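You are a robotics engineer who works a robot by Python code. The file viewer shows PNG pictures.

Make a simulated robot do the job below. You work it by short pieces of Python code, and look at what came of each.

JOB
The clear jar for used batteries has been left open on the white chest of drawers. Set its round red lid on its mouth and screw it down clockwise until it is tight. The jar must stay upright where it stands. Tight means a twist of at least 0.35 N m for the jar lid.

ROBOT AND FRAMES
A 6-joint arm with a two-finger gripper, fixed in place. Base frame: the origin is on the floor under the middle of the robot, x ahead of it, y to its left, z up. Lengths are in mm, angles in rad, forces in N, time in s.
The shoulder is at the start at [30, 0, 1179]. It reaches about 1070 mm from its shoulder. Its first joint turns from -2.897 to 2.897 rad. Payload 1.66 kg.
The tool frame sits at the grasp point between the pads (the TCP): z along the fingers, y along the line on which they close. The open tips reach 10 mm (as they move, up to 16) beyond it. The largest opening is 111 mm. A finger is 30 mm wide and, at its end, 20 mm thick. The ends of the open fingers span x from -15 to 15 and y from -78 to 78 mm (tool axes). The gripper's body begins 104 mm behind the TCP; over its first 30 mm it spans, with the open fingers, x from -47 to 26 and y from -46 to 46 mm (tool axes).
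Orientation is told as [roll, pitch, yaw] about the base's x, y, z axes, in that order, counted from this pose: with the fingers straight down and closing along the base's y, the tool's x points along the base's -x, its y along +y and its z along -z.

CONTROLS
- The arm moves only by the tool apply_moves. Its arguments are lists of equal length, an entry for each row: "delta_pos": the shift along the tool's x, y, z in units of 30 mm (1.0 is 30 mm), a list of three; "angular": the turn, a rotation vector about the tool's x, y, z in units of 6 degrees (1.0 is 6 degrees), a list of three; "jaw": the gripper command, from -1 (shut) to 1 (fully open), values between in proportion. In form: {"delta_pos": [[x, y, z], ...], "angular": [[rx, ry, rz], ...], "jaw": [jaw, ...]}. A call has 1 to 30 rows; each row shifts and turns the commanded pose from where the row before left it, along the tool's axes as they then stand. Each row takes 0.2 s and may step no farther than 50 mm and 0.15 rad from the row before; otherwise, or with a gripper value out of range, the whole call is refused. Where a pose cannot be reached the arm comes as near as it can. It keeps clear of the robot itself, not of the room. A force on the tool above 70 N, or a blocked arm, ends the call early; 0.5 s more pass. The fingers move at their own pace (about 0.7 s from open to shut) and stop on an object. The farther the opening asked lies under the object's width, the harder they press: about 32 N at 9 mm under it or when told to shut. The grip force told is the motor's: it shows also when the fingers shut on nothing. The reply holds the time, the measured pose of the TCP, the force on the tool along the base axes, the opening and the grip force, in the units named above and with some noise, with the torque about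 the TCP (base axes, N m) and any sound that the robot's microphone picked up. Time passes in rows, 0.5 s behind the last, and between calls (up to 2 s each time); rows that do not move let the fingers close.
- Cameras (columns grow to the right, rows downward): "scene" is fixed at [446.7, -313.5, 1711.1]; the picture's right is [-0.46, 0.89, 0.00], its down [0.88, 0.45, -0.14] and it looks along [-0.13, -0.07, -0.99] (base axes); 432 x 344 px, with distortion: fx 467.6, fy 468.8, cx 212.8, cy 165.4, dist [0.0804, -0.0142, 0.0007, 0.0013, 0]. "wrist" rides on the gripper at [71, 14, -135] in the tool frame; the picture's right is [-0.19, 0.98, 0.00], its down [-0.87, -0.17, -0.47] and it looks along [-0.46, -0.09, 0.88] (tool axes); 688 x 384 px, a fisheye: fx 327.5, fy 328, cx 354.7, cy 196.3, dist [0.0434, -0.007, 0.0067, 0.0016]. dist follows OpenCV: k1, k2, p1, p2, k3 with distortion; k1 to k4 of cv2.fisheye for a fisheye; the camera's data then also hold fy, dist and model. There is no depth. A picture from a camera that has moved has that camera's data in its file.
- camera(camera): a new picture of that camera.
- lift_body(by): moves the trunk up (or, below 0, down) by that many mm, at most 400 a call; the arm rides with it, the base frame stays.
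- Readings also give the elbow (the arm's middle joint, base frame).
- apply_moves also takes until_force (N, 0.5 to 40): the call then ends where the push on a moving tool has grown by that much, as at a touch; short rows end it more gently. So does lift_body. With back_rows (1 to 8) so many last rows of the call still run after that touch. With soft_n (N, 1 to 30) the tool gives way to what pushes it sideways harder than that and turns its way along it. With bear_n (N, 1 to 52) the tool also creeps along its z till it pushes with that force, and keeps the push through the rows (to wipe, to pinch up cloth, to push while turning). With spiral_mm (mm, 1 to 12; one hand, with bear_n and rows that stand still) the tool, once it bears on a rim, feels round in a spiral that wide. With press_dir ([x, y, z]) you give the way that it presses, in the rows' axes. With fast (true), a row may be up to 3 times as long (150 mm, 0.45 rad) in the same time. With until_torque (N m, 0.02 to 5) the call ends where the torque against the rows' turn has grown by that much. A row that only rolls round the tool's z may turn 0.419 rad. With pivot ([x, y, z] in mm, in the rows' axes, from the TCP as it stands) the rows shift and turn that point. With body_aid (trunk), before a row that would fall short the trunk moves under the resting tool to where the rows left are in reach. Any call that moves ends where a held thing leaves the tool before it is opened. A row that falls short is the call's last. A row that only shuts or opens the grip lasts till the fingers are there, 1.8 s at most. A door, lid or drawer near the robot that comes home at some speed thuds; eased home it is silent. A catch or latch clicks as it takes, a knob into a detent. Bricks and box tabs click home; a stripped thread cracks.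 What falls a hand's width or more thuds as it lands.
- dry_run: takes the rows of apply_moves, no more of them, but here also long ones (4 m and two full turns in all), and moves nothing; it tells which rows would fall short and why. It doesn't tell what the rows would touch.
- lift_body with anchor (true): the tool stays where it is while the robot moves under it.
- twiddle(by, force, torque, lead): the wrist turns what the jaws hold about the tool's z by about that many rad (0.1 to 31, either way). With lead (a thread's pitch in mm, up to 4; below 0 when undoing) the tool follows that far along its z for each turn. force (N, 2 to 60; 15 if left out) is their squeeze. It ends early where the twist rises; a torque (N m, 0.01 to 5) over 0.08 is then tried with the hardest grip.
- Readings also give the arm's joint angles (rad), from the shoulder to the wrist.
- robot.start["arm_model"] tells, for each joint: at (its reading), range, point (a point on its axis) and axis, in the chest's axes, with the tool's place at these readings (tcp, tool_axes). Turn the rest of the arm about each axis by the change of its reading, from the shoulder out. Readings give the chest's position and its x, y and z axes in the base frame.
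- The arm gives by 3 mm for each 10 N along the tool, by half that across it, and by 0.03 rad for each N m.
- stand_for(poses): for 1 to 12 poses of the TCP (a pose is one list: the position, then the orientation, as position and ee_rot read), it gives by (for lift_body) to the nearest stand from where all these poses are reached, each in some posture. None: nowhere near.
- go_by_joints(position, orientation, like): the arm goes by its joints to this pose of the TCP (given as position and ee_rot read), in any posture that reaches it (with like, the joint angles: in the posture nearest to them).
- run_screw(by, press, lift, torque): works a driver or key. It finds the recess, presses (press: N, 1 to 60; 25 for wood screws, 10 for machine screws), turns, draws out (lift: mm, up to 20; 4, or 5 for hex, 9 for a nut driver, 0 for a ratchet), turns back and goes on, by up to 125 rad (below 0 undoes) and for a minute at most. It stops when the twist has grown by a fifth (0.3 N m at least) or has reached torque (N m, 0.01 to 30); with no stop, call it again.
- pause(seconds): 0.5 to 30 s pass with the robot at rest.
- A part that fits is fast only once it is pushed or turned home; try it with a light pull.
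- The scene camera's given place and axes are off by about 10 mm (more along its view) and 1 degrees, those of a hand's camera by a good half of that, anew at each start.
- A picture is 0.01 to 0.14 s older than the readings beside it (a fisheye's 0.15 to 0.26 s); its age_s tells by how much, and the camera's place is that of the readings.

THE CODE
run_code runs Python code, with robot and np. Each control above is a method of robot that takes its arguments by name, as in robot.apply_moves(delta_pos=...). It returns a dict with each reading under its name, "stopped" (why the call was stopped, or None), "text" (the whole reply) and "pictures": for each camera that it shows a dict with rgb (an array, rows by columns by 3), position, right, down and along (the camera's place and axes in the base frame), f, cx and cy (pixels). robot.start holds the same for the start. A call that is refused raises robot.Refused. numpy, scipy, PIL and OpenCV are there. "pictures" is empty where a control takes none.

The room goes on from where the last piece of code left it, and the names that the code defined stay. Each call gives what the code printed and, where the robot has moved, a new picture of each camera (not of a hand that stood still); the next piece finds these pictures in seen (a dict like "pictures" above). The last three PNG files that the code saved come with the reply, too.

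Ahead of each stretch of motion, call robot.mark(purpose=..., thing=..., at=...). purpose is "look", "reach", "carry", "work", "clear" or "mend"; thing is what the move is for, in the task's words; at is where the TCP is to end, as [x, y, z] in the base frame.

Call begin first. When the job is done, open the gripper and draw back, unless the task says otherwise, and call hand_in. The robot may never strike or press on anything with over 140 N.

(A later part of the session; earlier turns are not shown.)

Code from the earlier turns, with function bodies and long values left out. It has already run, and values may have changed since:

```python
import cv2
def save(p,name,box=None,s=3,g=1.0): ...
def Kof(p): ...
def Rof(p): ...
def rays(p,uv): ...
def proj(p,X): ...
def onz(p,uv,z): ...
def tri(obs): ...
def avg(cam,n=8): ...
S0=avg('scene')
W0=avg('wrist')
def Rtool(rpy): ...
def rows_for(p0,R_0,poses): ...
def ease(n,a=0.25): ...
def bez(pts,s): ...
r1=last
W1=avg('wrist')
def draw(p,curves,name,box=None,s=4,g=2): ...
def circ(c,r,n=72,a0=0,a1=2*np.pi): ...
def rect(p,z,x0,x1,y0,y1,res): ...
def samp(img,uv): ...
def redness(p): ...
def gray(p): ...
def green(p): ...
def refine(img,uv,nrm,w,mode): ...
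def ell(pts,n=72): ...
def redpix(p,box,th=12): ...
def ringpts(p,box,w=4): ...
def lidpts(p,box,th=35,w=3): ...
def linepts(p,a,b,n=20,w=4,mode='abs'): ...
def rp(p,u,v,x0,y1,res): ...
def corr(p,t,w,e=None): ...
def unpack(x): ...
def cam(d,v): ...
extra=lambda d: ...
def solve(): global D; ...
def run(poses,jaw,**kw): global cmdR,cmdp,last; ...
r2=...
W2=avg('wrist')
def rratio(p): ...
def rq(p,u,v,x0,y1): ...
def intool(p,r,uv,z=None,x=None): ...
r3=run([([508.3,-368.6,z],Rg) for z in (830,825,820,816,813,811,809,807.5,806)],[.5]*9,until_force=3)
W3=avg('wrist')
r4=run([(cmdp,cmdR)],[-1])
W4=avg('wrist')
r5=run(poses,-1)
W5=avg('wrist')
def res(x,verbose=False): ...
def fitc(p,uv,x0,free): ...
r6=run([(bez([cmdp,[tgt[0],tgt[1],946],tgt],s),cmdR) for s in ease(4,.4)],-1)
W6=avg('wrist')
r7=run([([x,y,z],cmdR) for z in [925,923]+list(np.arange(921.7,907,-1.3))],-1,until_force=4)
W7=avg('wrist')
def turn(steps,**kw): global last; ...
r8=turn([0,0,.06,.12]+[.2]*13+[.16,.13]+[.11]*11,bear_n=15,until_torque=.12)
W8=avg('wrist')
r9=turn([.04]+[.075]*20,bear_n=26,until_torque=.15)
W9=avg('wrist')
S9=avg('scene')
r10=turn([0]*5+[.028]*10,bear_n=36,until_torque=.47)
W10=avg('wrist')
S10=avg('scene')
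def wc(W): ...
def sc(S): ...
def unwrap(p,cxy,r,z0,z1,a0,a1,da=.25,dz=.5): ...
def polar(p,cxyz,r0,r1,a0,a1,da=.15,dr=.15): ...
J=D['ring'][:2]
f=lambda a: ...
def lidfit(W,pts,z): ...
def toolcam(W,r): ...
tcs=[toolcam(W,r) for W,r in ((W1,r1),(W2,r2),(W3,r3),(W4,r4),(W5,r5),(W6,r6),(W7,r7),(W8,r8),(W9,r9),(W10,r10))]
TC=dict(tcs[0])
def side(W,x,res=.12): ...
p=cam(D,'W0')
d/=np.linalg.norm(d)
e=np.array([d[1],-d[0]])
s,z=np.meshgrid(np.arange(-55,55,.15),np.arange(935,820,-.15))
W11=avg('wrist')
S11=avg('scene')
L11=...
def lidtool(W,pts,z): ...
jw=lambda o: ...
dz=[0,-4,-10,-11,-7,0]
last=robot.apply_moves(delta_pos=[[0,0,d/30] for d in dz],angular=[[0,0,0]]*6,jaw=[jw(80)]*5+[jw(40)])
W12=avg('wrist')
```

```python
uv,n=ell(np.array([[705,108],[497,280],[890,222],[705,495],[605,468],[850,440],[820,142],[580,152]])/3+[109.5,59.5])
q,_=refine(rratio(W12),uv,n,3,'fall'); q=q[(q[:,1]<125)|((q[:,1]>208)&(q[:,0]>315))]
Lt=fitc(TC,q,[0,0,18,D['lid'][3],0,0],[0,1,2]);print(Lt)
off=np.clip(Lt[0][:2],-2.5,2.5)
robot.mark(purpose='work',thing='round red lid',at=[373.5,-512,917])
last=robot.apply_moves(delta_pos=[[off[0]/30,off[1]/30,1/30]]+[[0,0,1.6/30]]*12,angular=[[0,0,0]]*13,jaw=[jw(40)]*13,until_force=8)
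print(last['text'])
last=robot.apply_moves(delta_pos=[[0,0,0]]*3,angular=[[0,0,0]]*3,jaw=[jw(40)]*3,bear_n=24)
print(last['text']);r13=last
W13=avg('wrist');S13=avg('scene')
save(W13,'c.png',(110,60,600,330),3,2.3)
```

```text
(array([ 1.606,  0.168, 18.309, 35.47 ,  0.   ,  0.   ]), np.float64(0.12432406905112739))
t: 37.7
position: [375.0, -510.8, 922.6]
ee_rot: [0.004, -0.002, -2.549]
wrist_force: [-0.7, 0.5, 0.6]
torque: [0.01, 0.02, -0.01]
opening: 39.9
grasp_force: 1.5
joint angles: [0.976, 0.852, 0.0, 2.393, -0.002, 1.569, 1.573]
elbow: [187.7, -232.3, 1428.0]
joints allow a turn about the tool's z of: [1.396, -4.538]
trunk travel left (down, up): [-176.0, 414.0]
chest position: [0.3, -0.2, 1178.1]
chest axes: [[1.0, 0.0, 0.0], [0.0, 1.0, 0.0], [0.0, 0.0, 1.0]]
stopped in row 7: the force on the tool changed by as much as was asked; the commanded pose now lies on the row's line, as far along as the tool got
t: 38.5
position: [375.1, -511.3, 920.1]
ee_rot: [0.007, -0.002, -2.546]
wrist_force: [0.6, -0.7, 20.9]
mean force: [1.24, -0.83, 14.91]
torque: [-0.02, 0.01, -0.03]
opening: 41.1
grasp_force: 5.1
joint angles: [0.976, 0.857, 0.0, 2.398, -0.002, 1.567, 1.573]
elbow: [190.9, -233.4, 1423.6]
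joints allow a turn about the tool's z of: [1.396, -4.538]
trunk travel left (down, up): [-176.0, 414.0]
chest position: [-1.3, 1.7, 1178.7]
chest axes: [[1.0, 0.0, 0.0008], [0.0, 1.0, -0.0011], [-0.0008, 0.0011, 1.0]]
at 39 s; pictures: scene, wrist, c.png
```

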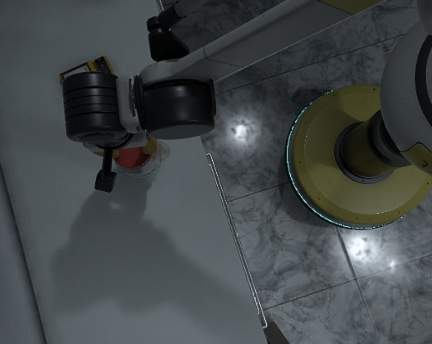

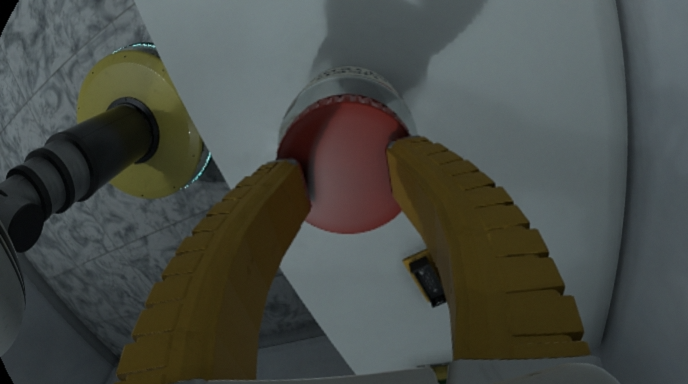

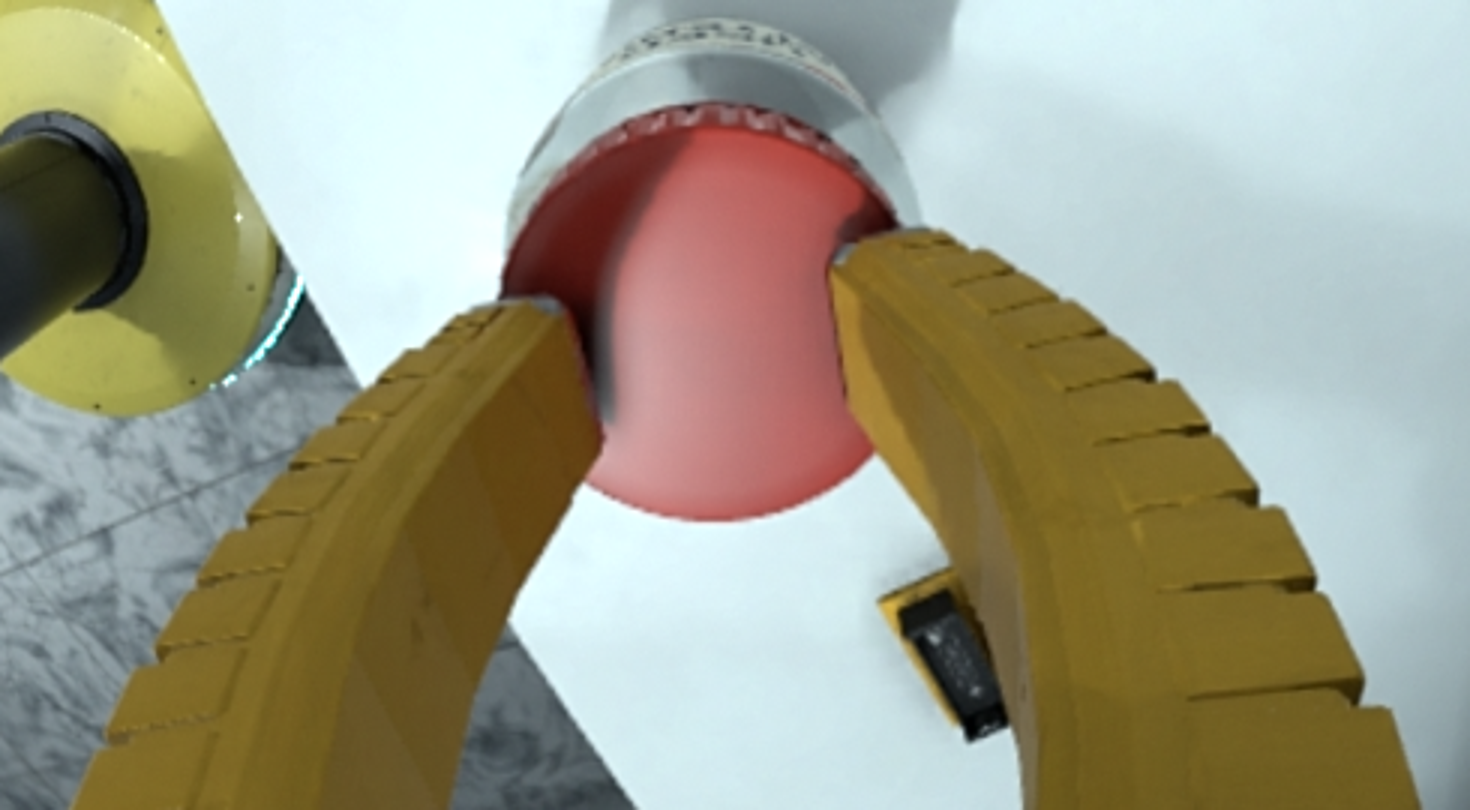

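```python
last=robot.apply_moves(delta_pos=[[0,0,0]]*6,angular=[[0,0,0]]*6,jaw=[jw(40)]*6,bear_n=42)
print(last['text'])
if last['position'][2]>912 and 34<last['opening']<50 and not last['stopped']:
    st=[.028]*11
    last=robot.apply_moves(delta_pos=[[0,0,0]]*len(st),angular=[[0,0,s/np.radians(6)] for s in st],jaw=[jw(40)]*len(st),bear_n=42,until_torque=.48)
    print(last['text'])
r14=last
W14=avg('wrist');S14=avg('scene')
save(np.vstack([polar(sc(S),[J[0],J[1],838],30,52,-80,130) for S in (S0,S13,S14)]),'a.png',None,1,2.2)
save(W14,'c.png',(110,60,600,330),3,2.3)
```

```text
t: 40.0
position: [375.7, -509.9, 917.9]
ee_rot: [0.009, -0.002, -2.549]
wrist_force: [2.5, -3.1, 40.2]
mean force: [1.99, -1.73, 36.47]
torque: [-0.07, -0.08, 0.01]
opening: 43.6
grasp_force: 12.6
joint angles: [0.976, 0.86, 0.0, 2.405, -0.002, 1.564, 1.573]
elbow: [187.7, -232.9, 1420.8]
joints allow a turn about the tool's z of: [1.396, -4.538]
trunk travel left (down, up): [-176.0, 414.0]
chest position: [-1.1, 2.0, 1178.5]
chest axes: [[1.0, 0.0, 0.0013], [0.0, 1.0, -0.0019], [-0.0013, 0.0019, 1.0]]
t: 44.1
position: [373.8, -511.0, 920.4]
ee_rot: [0.006, -0.001, -2.774]
wrist_force: [0.1, 0.4, 13.4]
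torque: [-0.02, 0.01, -0.04]
opening: 40.0
grasp_force: 1.2
joint angles: [0.977, 0.853, 0.0, 2.4, -0.002, 1.566, 1.798]
elbow: [188.1, -233.2, 1424.2]
joints allow a turn about the tool's z of: [1.222, -4.712]
trunk travel left (down, up): [-176.0, 414.0]
chest position: [-0.9, 1.0, 1179.4]
chest axes: [[1.0, 0.0, 0.0007], [0.0, 1.0, -0.001], [-0.0007, 0.001, 1.0]]
stopped in row 10: the torque grew by the amount asked; the commanded pose is now the measured one
at 44 s; pictures: scene, wrist, a.png, c.png
```

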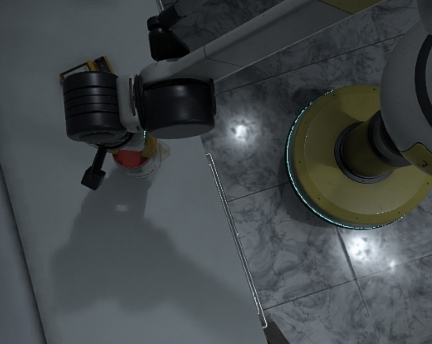

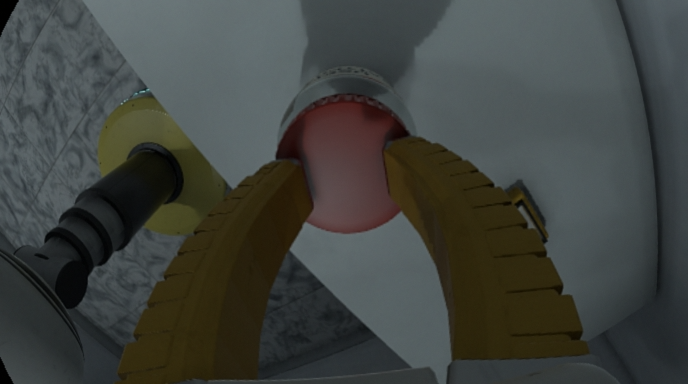

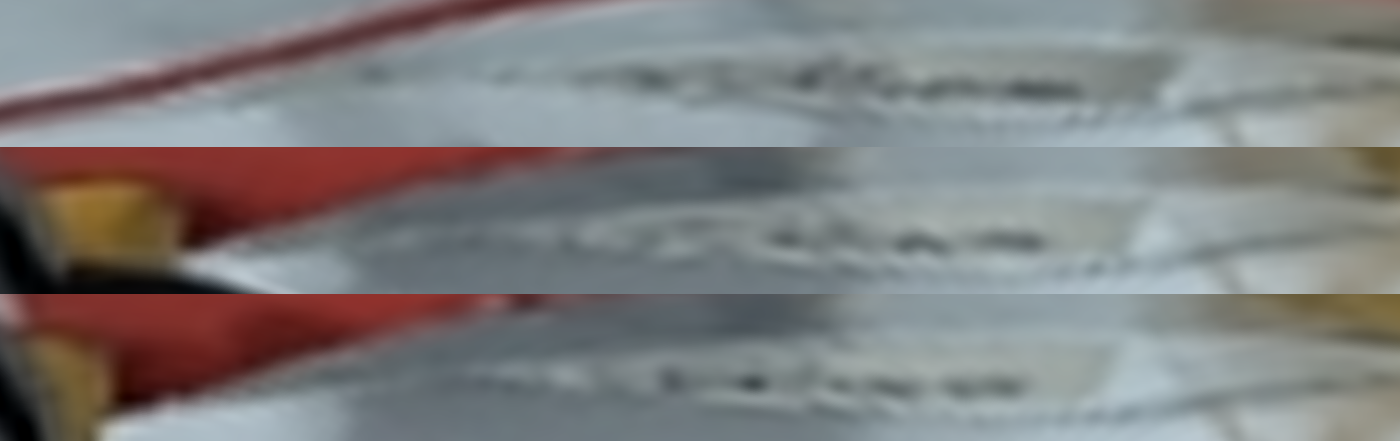

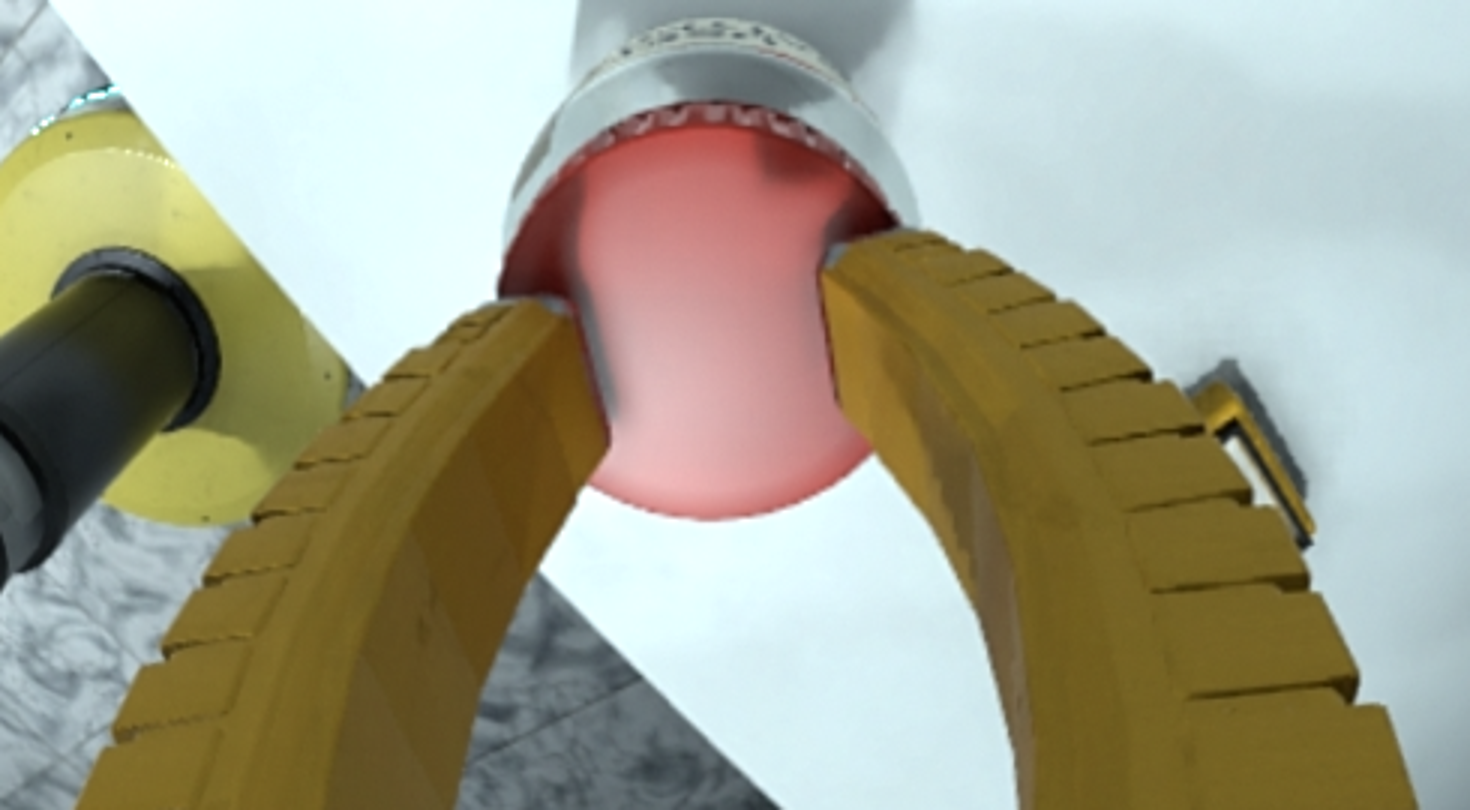

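```python
st=[0]*5+[.026]*9
last=robot.apply_moves(delta_pos=[[0,0,0]]*len(st),angular=[[0,0,s/np.radians(6)] for s in st],jaw=[jw(40)]*len(st),bear_n=48,until_torque=.6)
print(last['text']);r15=last
W15=avg('wrist');S15=avg('scene')
save(np.vstack([polar(sc(S),[J[0],J[1],838],30,52,-80,130) for S in (S0,S13,S14,S15)]),'a.png',None,1,2.2)
save(W15,'c.png',(110,60,600,330),3,2.3)
save(np.vstack([W['rgb'][60:125,280:420] for W in (W13,W14,W15)]),'b.png',None,6,2.3)
```

```text
t: 48.9
position: [374.3, -509.0, 913.3]
ee_rot: [0.011, 0.0, -2.985]
wrist_force: [-0.4, -0.4, 46.4]
torque: [-0.02, 0.05, 0.48]
opening: 45.0
grasp_force: 12.2
joint angles: [0.974, 0.871, 0.0, 2.419, -0.005, 1.564, 2.011]
elbow: [188.2, -238.9, 1418.9]
joints allow a turn about the tool's z of: [0.873, -4.887]
trunk travel left (down, up): [-176.0, 414.0]
chest position: [-1.1, 2.6, 1178.9]
chest axes: [[1.0, 0.0, 0.0017], [0.0, 1.0, -0.0022], [-0.0017, 0.0022, 1.0]]
at 49 s; pictures: scene, wrist, a.png, c.png, b.png
```

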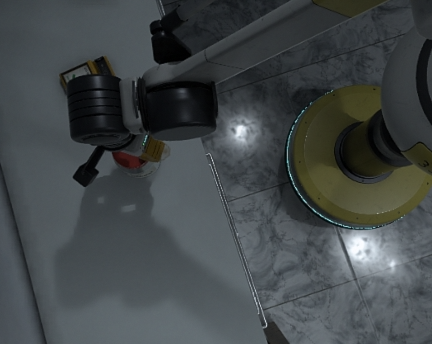

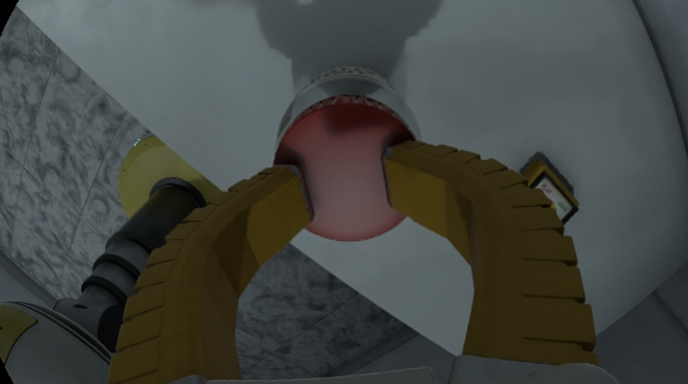

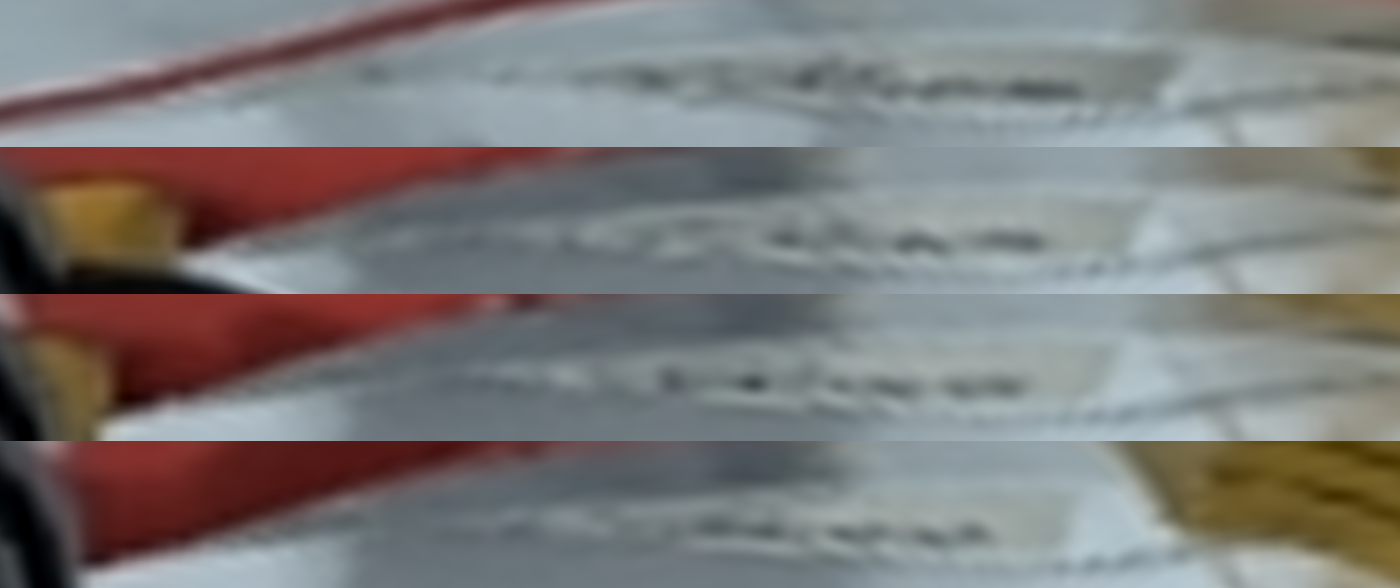

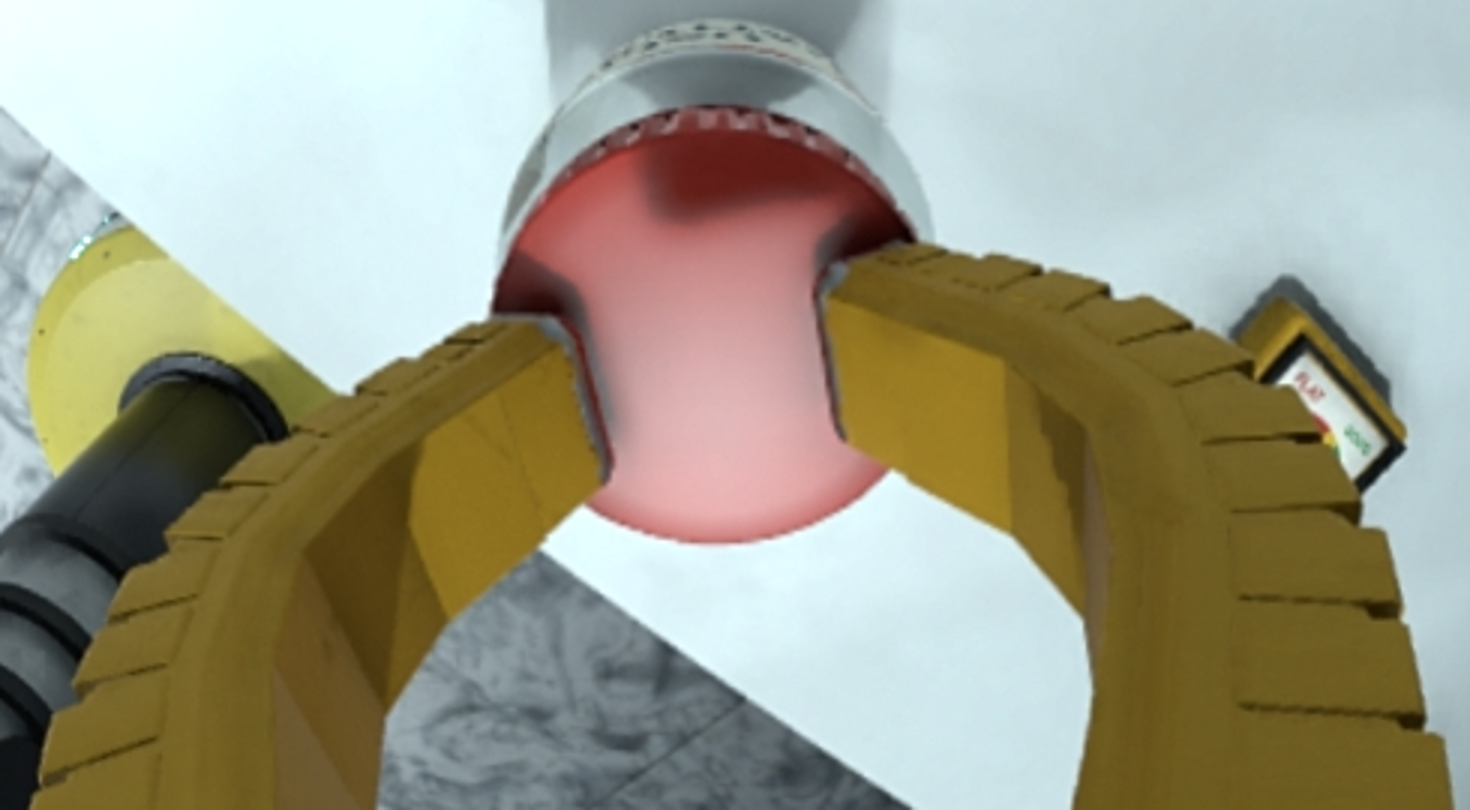

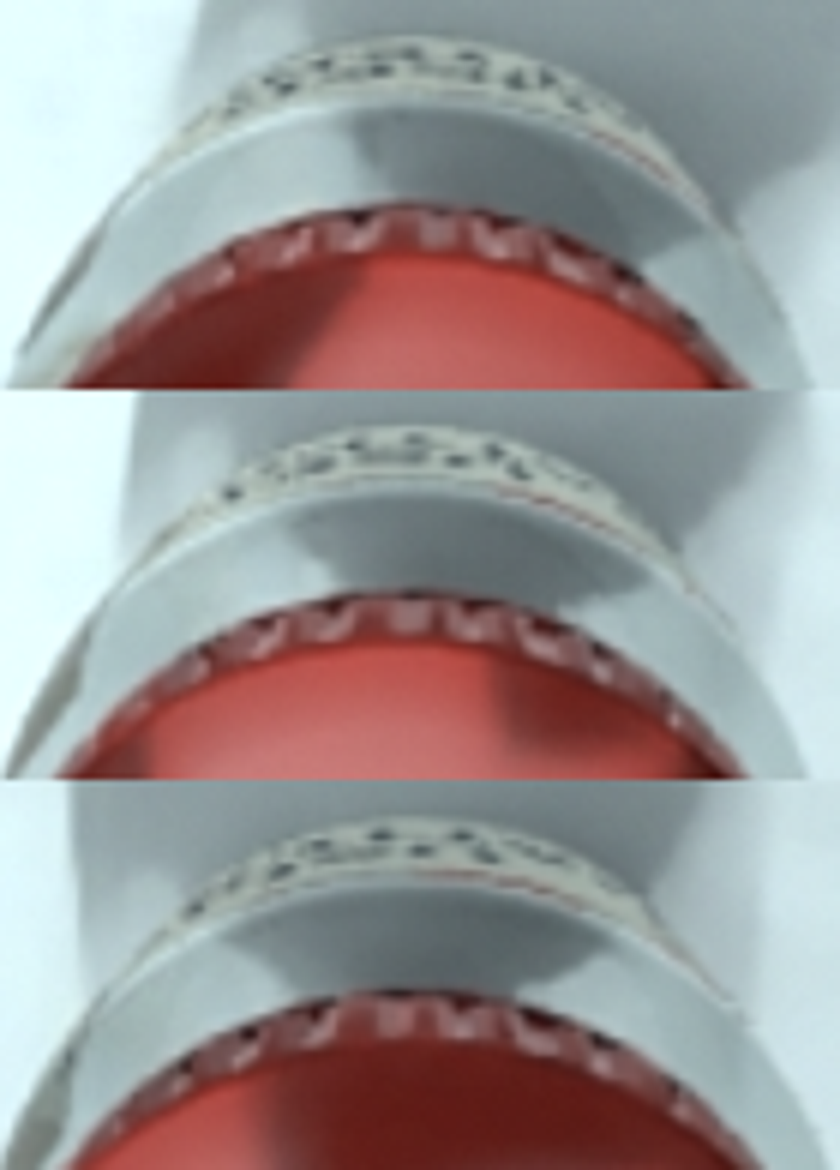

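```python
robot.mark(purpose='clear',thing='round red lid',at=[374,-511,1030])
dz=[4,6,8,10,16,24,26,22,12,4]
rz=[-.02,-.02,-.015]+[0]*7
last=robot.apply_moves(delta_pos=[[0,0,-d/30] for d in dz],angular=[[0,0,r/np.radians(6)] for r in rz],jaw=[jw(40)]*4+[jw(60),jw(85)]+[1]*4)
print(last['text'])
W16=avg('wrist');S16=avg('scene')
uv,n=ell(proj(wc(W16),circ([J[0],J[1],907.5],35.5)))
q,_=refine(rratio(W16),uv,n,6,'fall')
print(fitc(wc(W16),q,[J[0],J[1],907,35.47,0,0],[0,1,2]),J)
save(np.hstack([s['rgb'][120:200,100:180] for s in (S0,S16)]),'a.png',None,7,2.2)
save(W16,'b.png',(270,30,440,170),7,2)
```

```text
t: 51.1
position: [375.4, -510.0, 1026.5]
ee_rot: [0.007, 0.002, -2.95]
wrist_force: [-0.2, -0.3, -0.7]
torque: [0.0, -0.02, 0.0]
opening: 110.4
grasp_force: 0.1
joint angles: [0.976, 0.663, 0.0, 2.178, 0.0, 1.564, 1.976]
elbow: [156.0, -189.1, 1473.0]
joints allow a turn about the tool's z of: [1.047, -4.887]
trunk travel left (down, up): [-176.0, 414.0]
chest position: [-1.1, 0.2, 1179.2]
chest axes: [[1.0, 0.0, 0.0], [0.0, 1.0, -0.0001], [0.0, 0.0001, 1.0]]
(array([ 374.604, -511.298,  910.208,   35.47 ,    0.   ,    0.   ]), np.float64(0.18578238273918568)) [ 373.968 -511.42 ]
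at 51 s; pictures: scene, wrist, a.png, b.png
```

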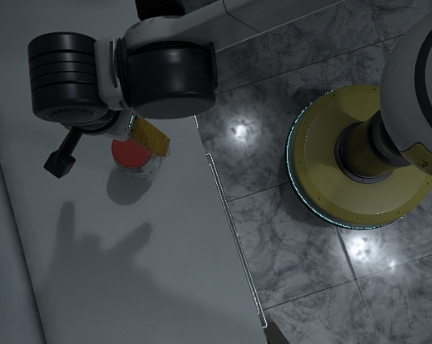

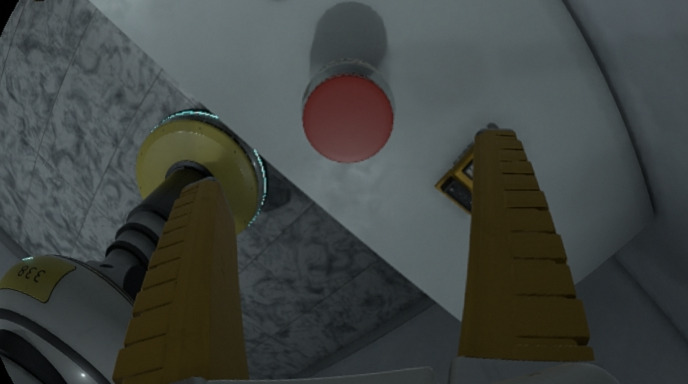

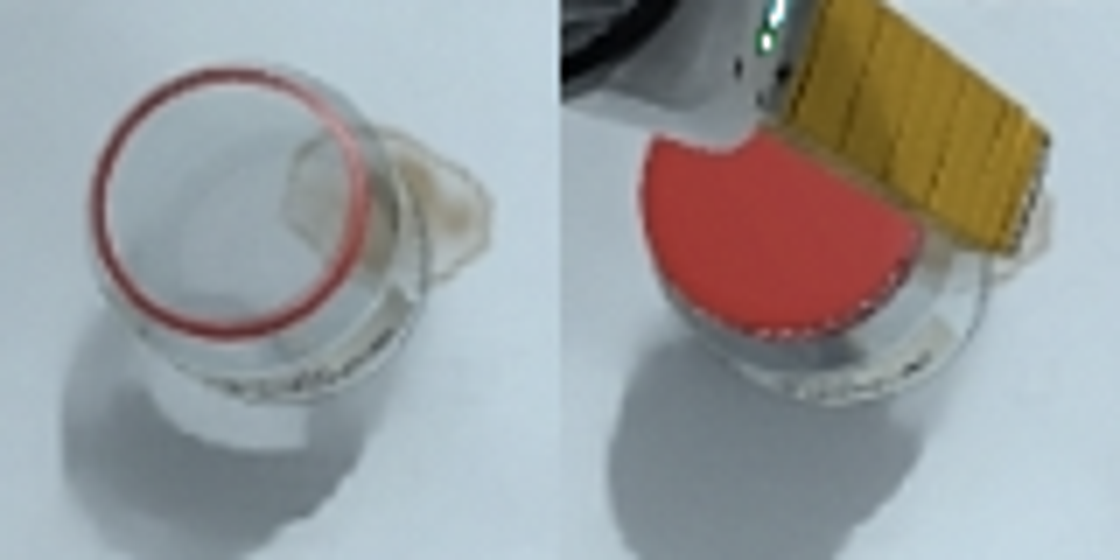

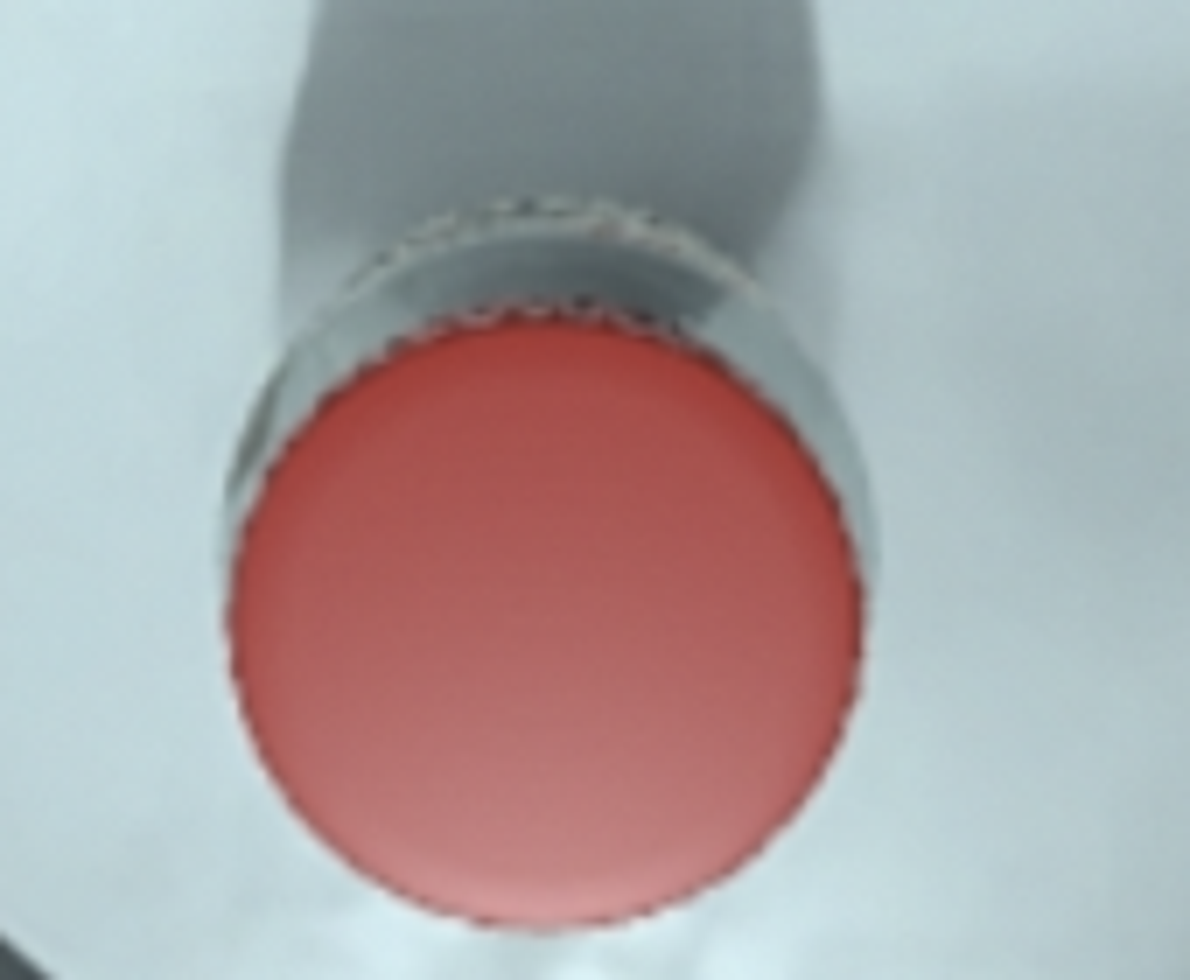

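Request:
hand_in()

```text
Handed in.
```

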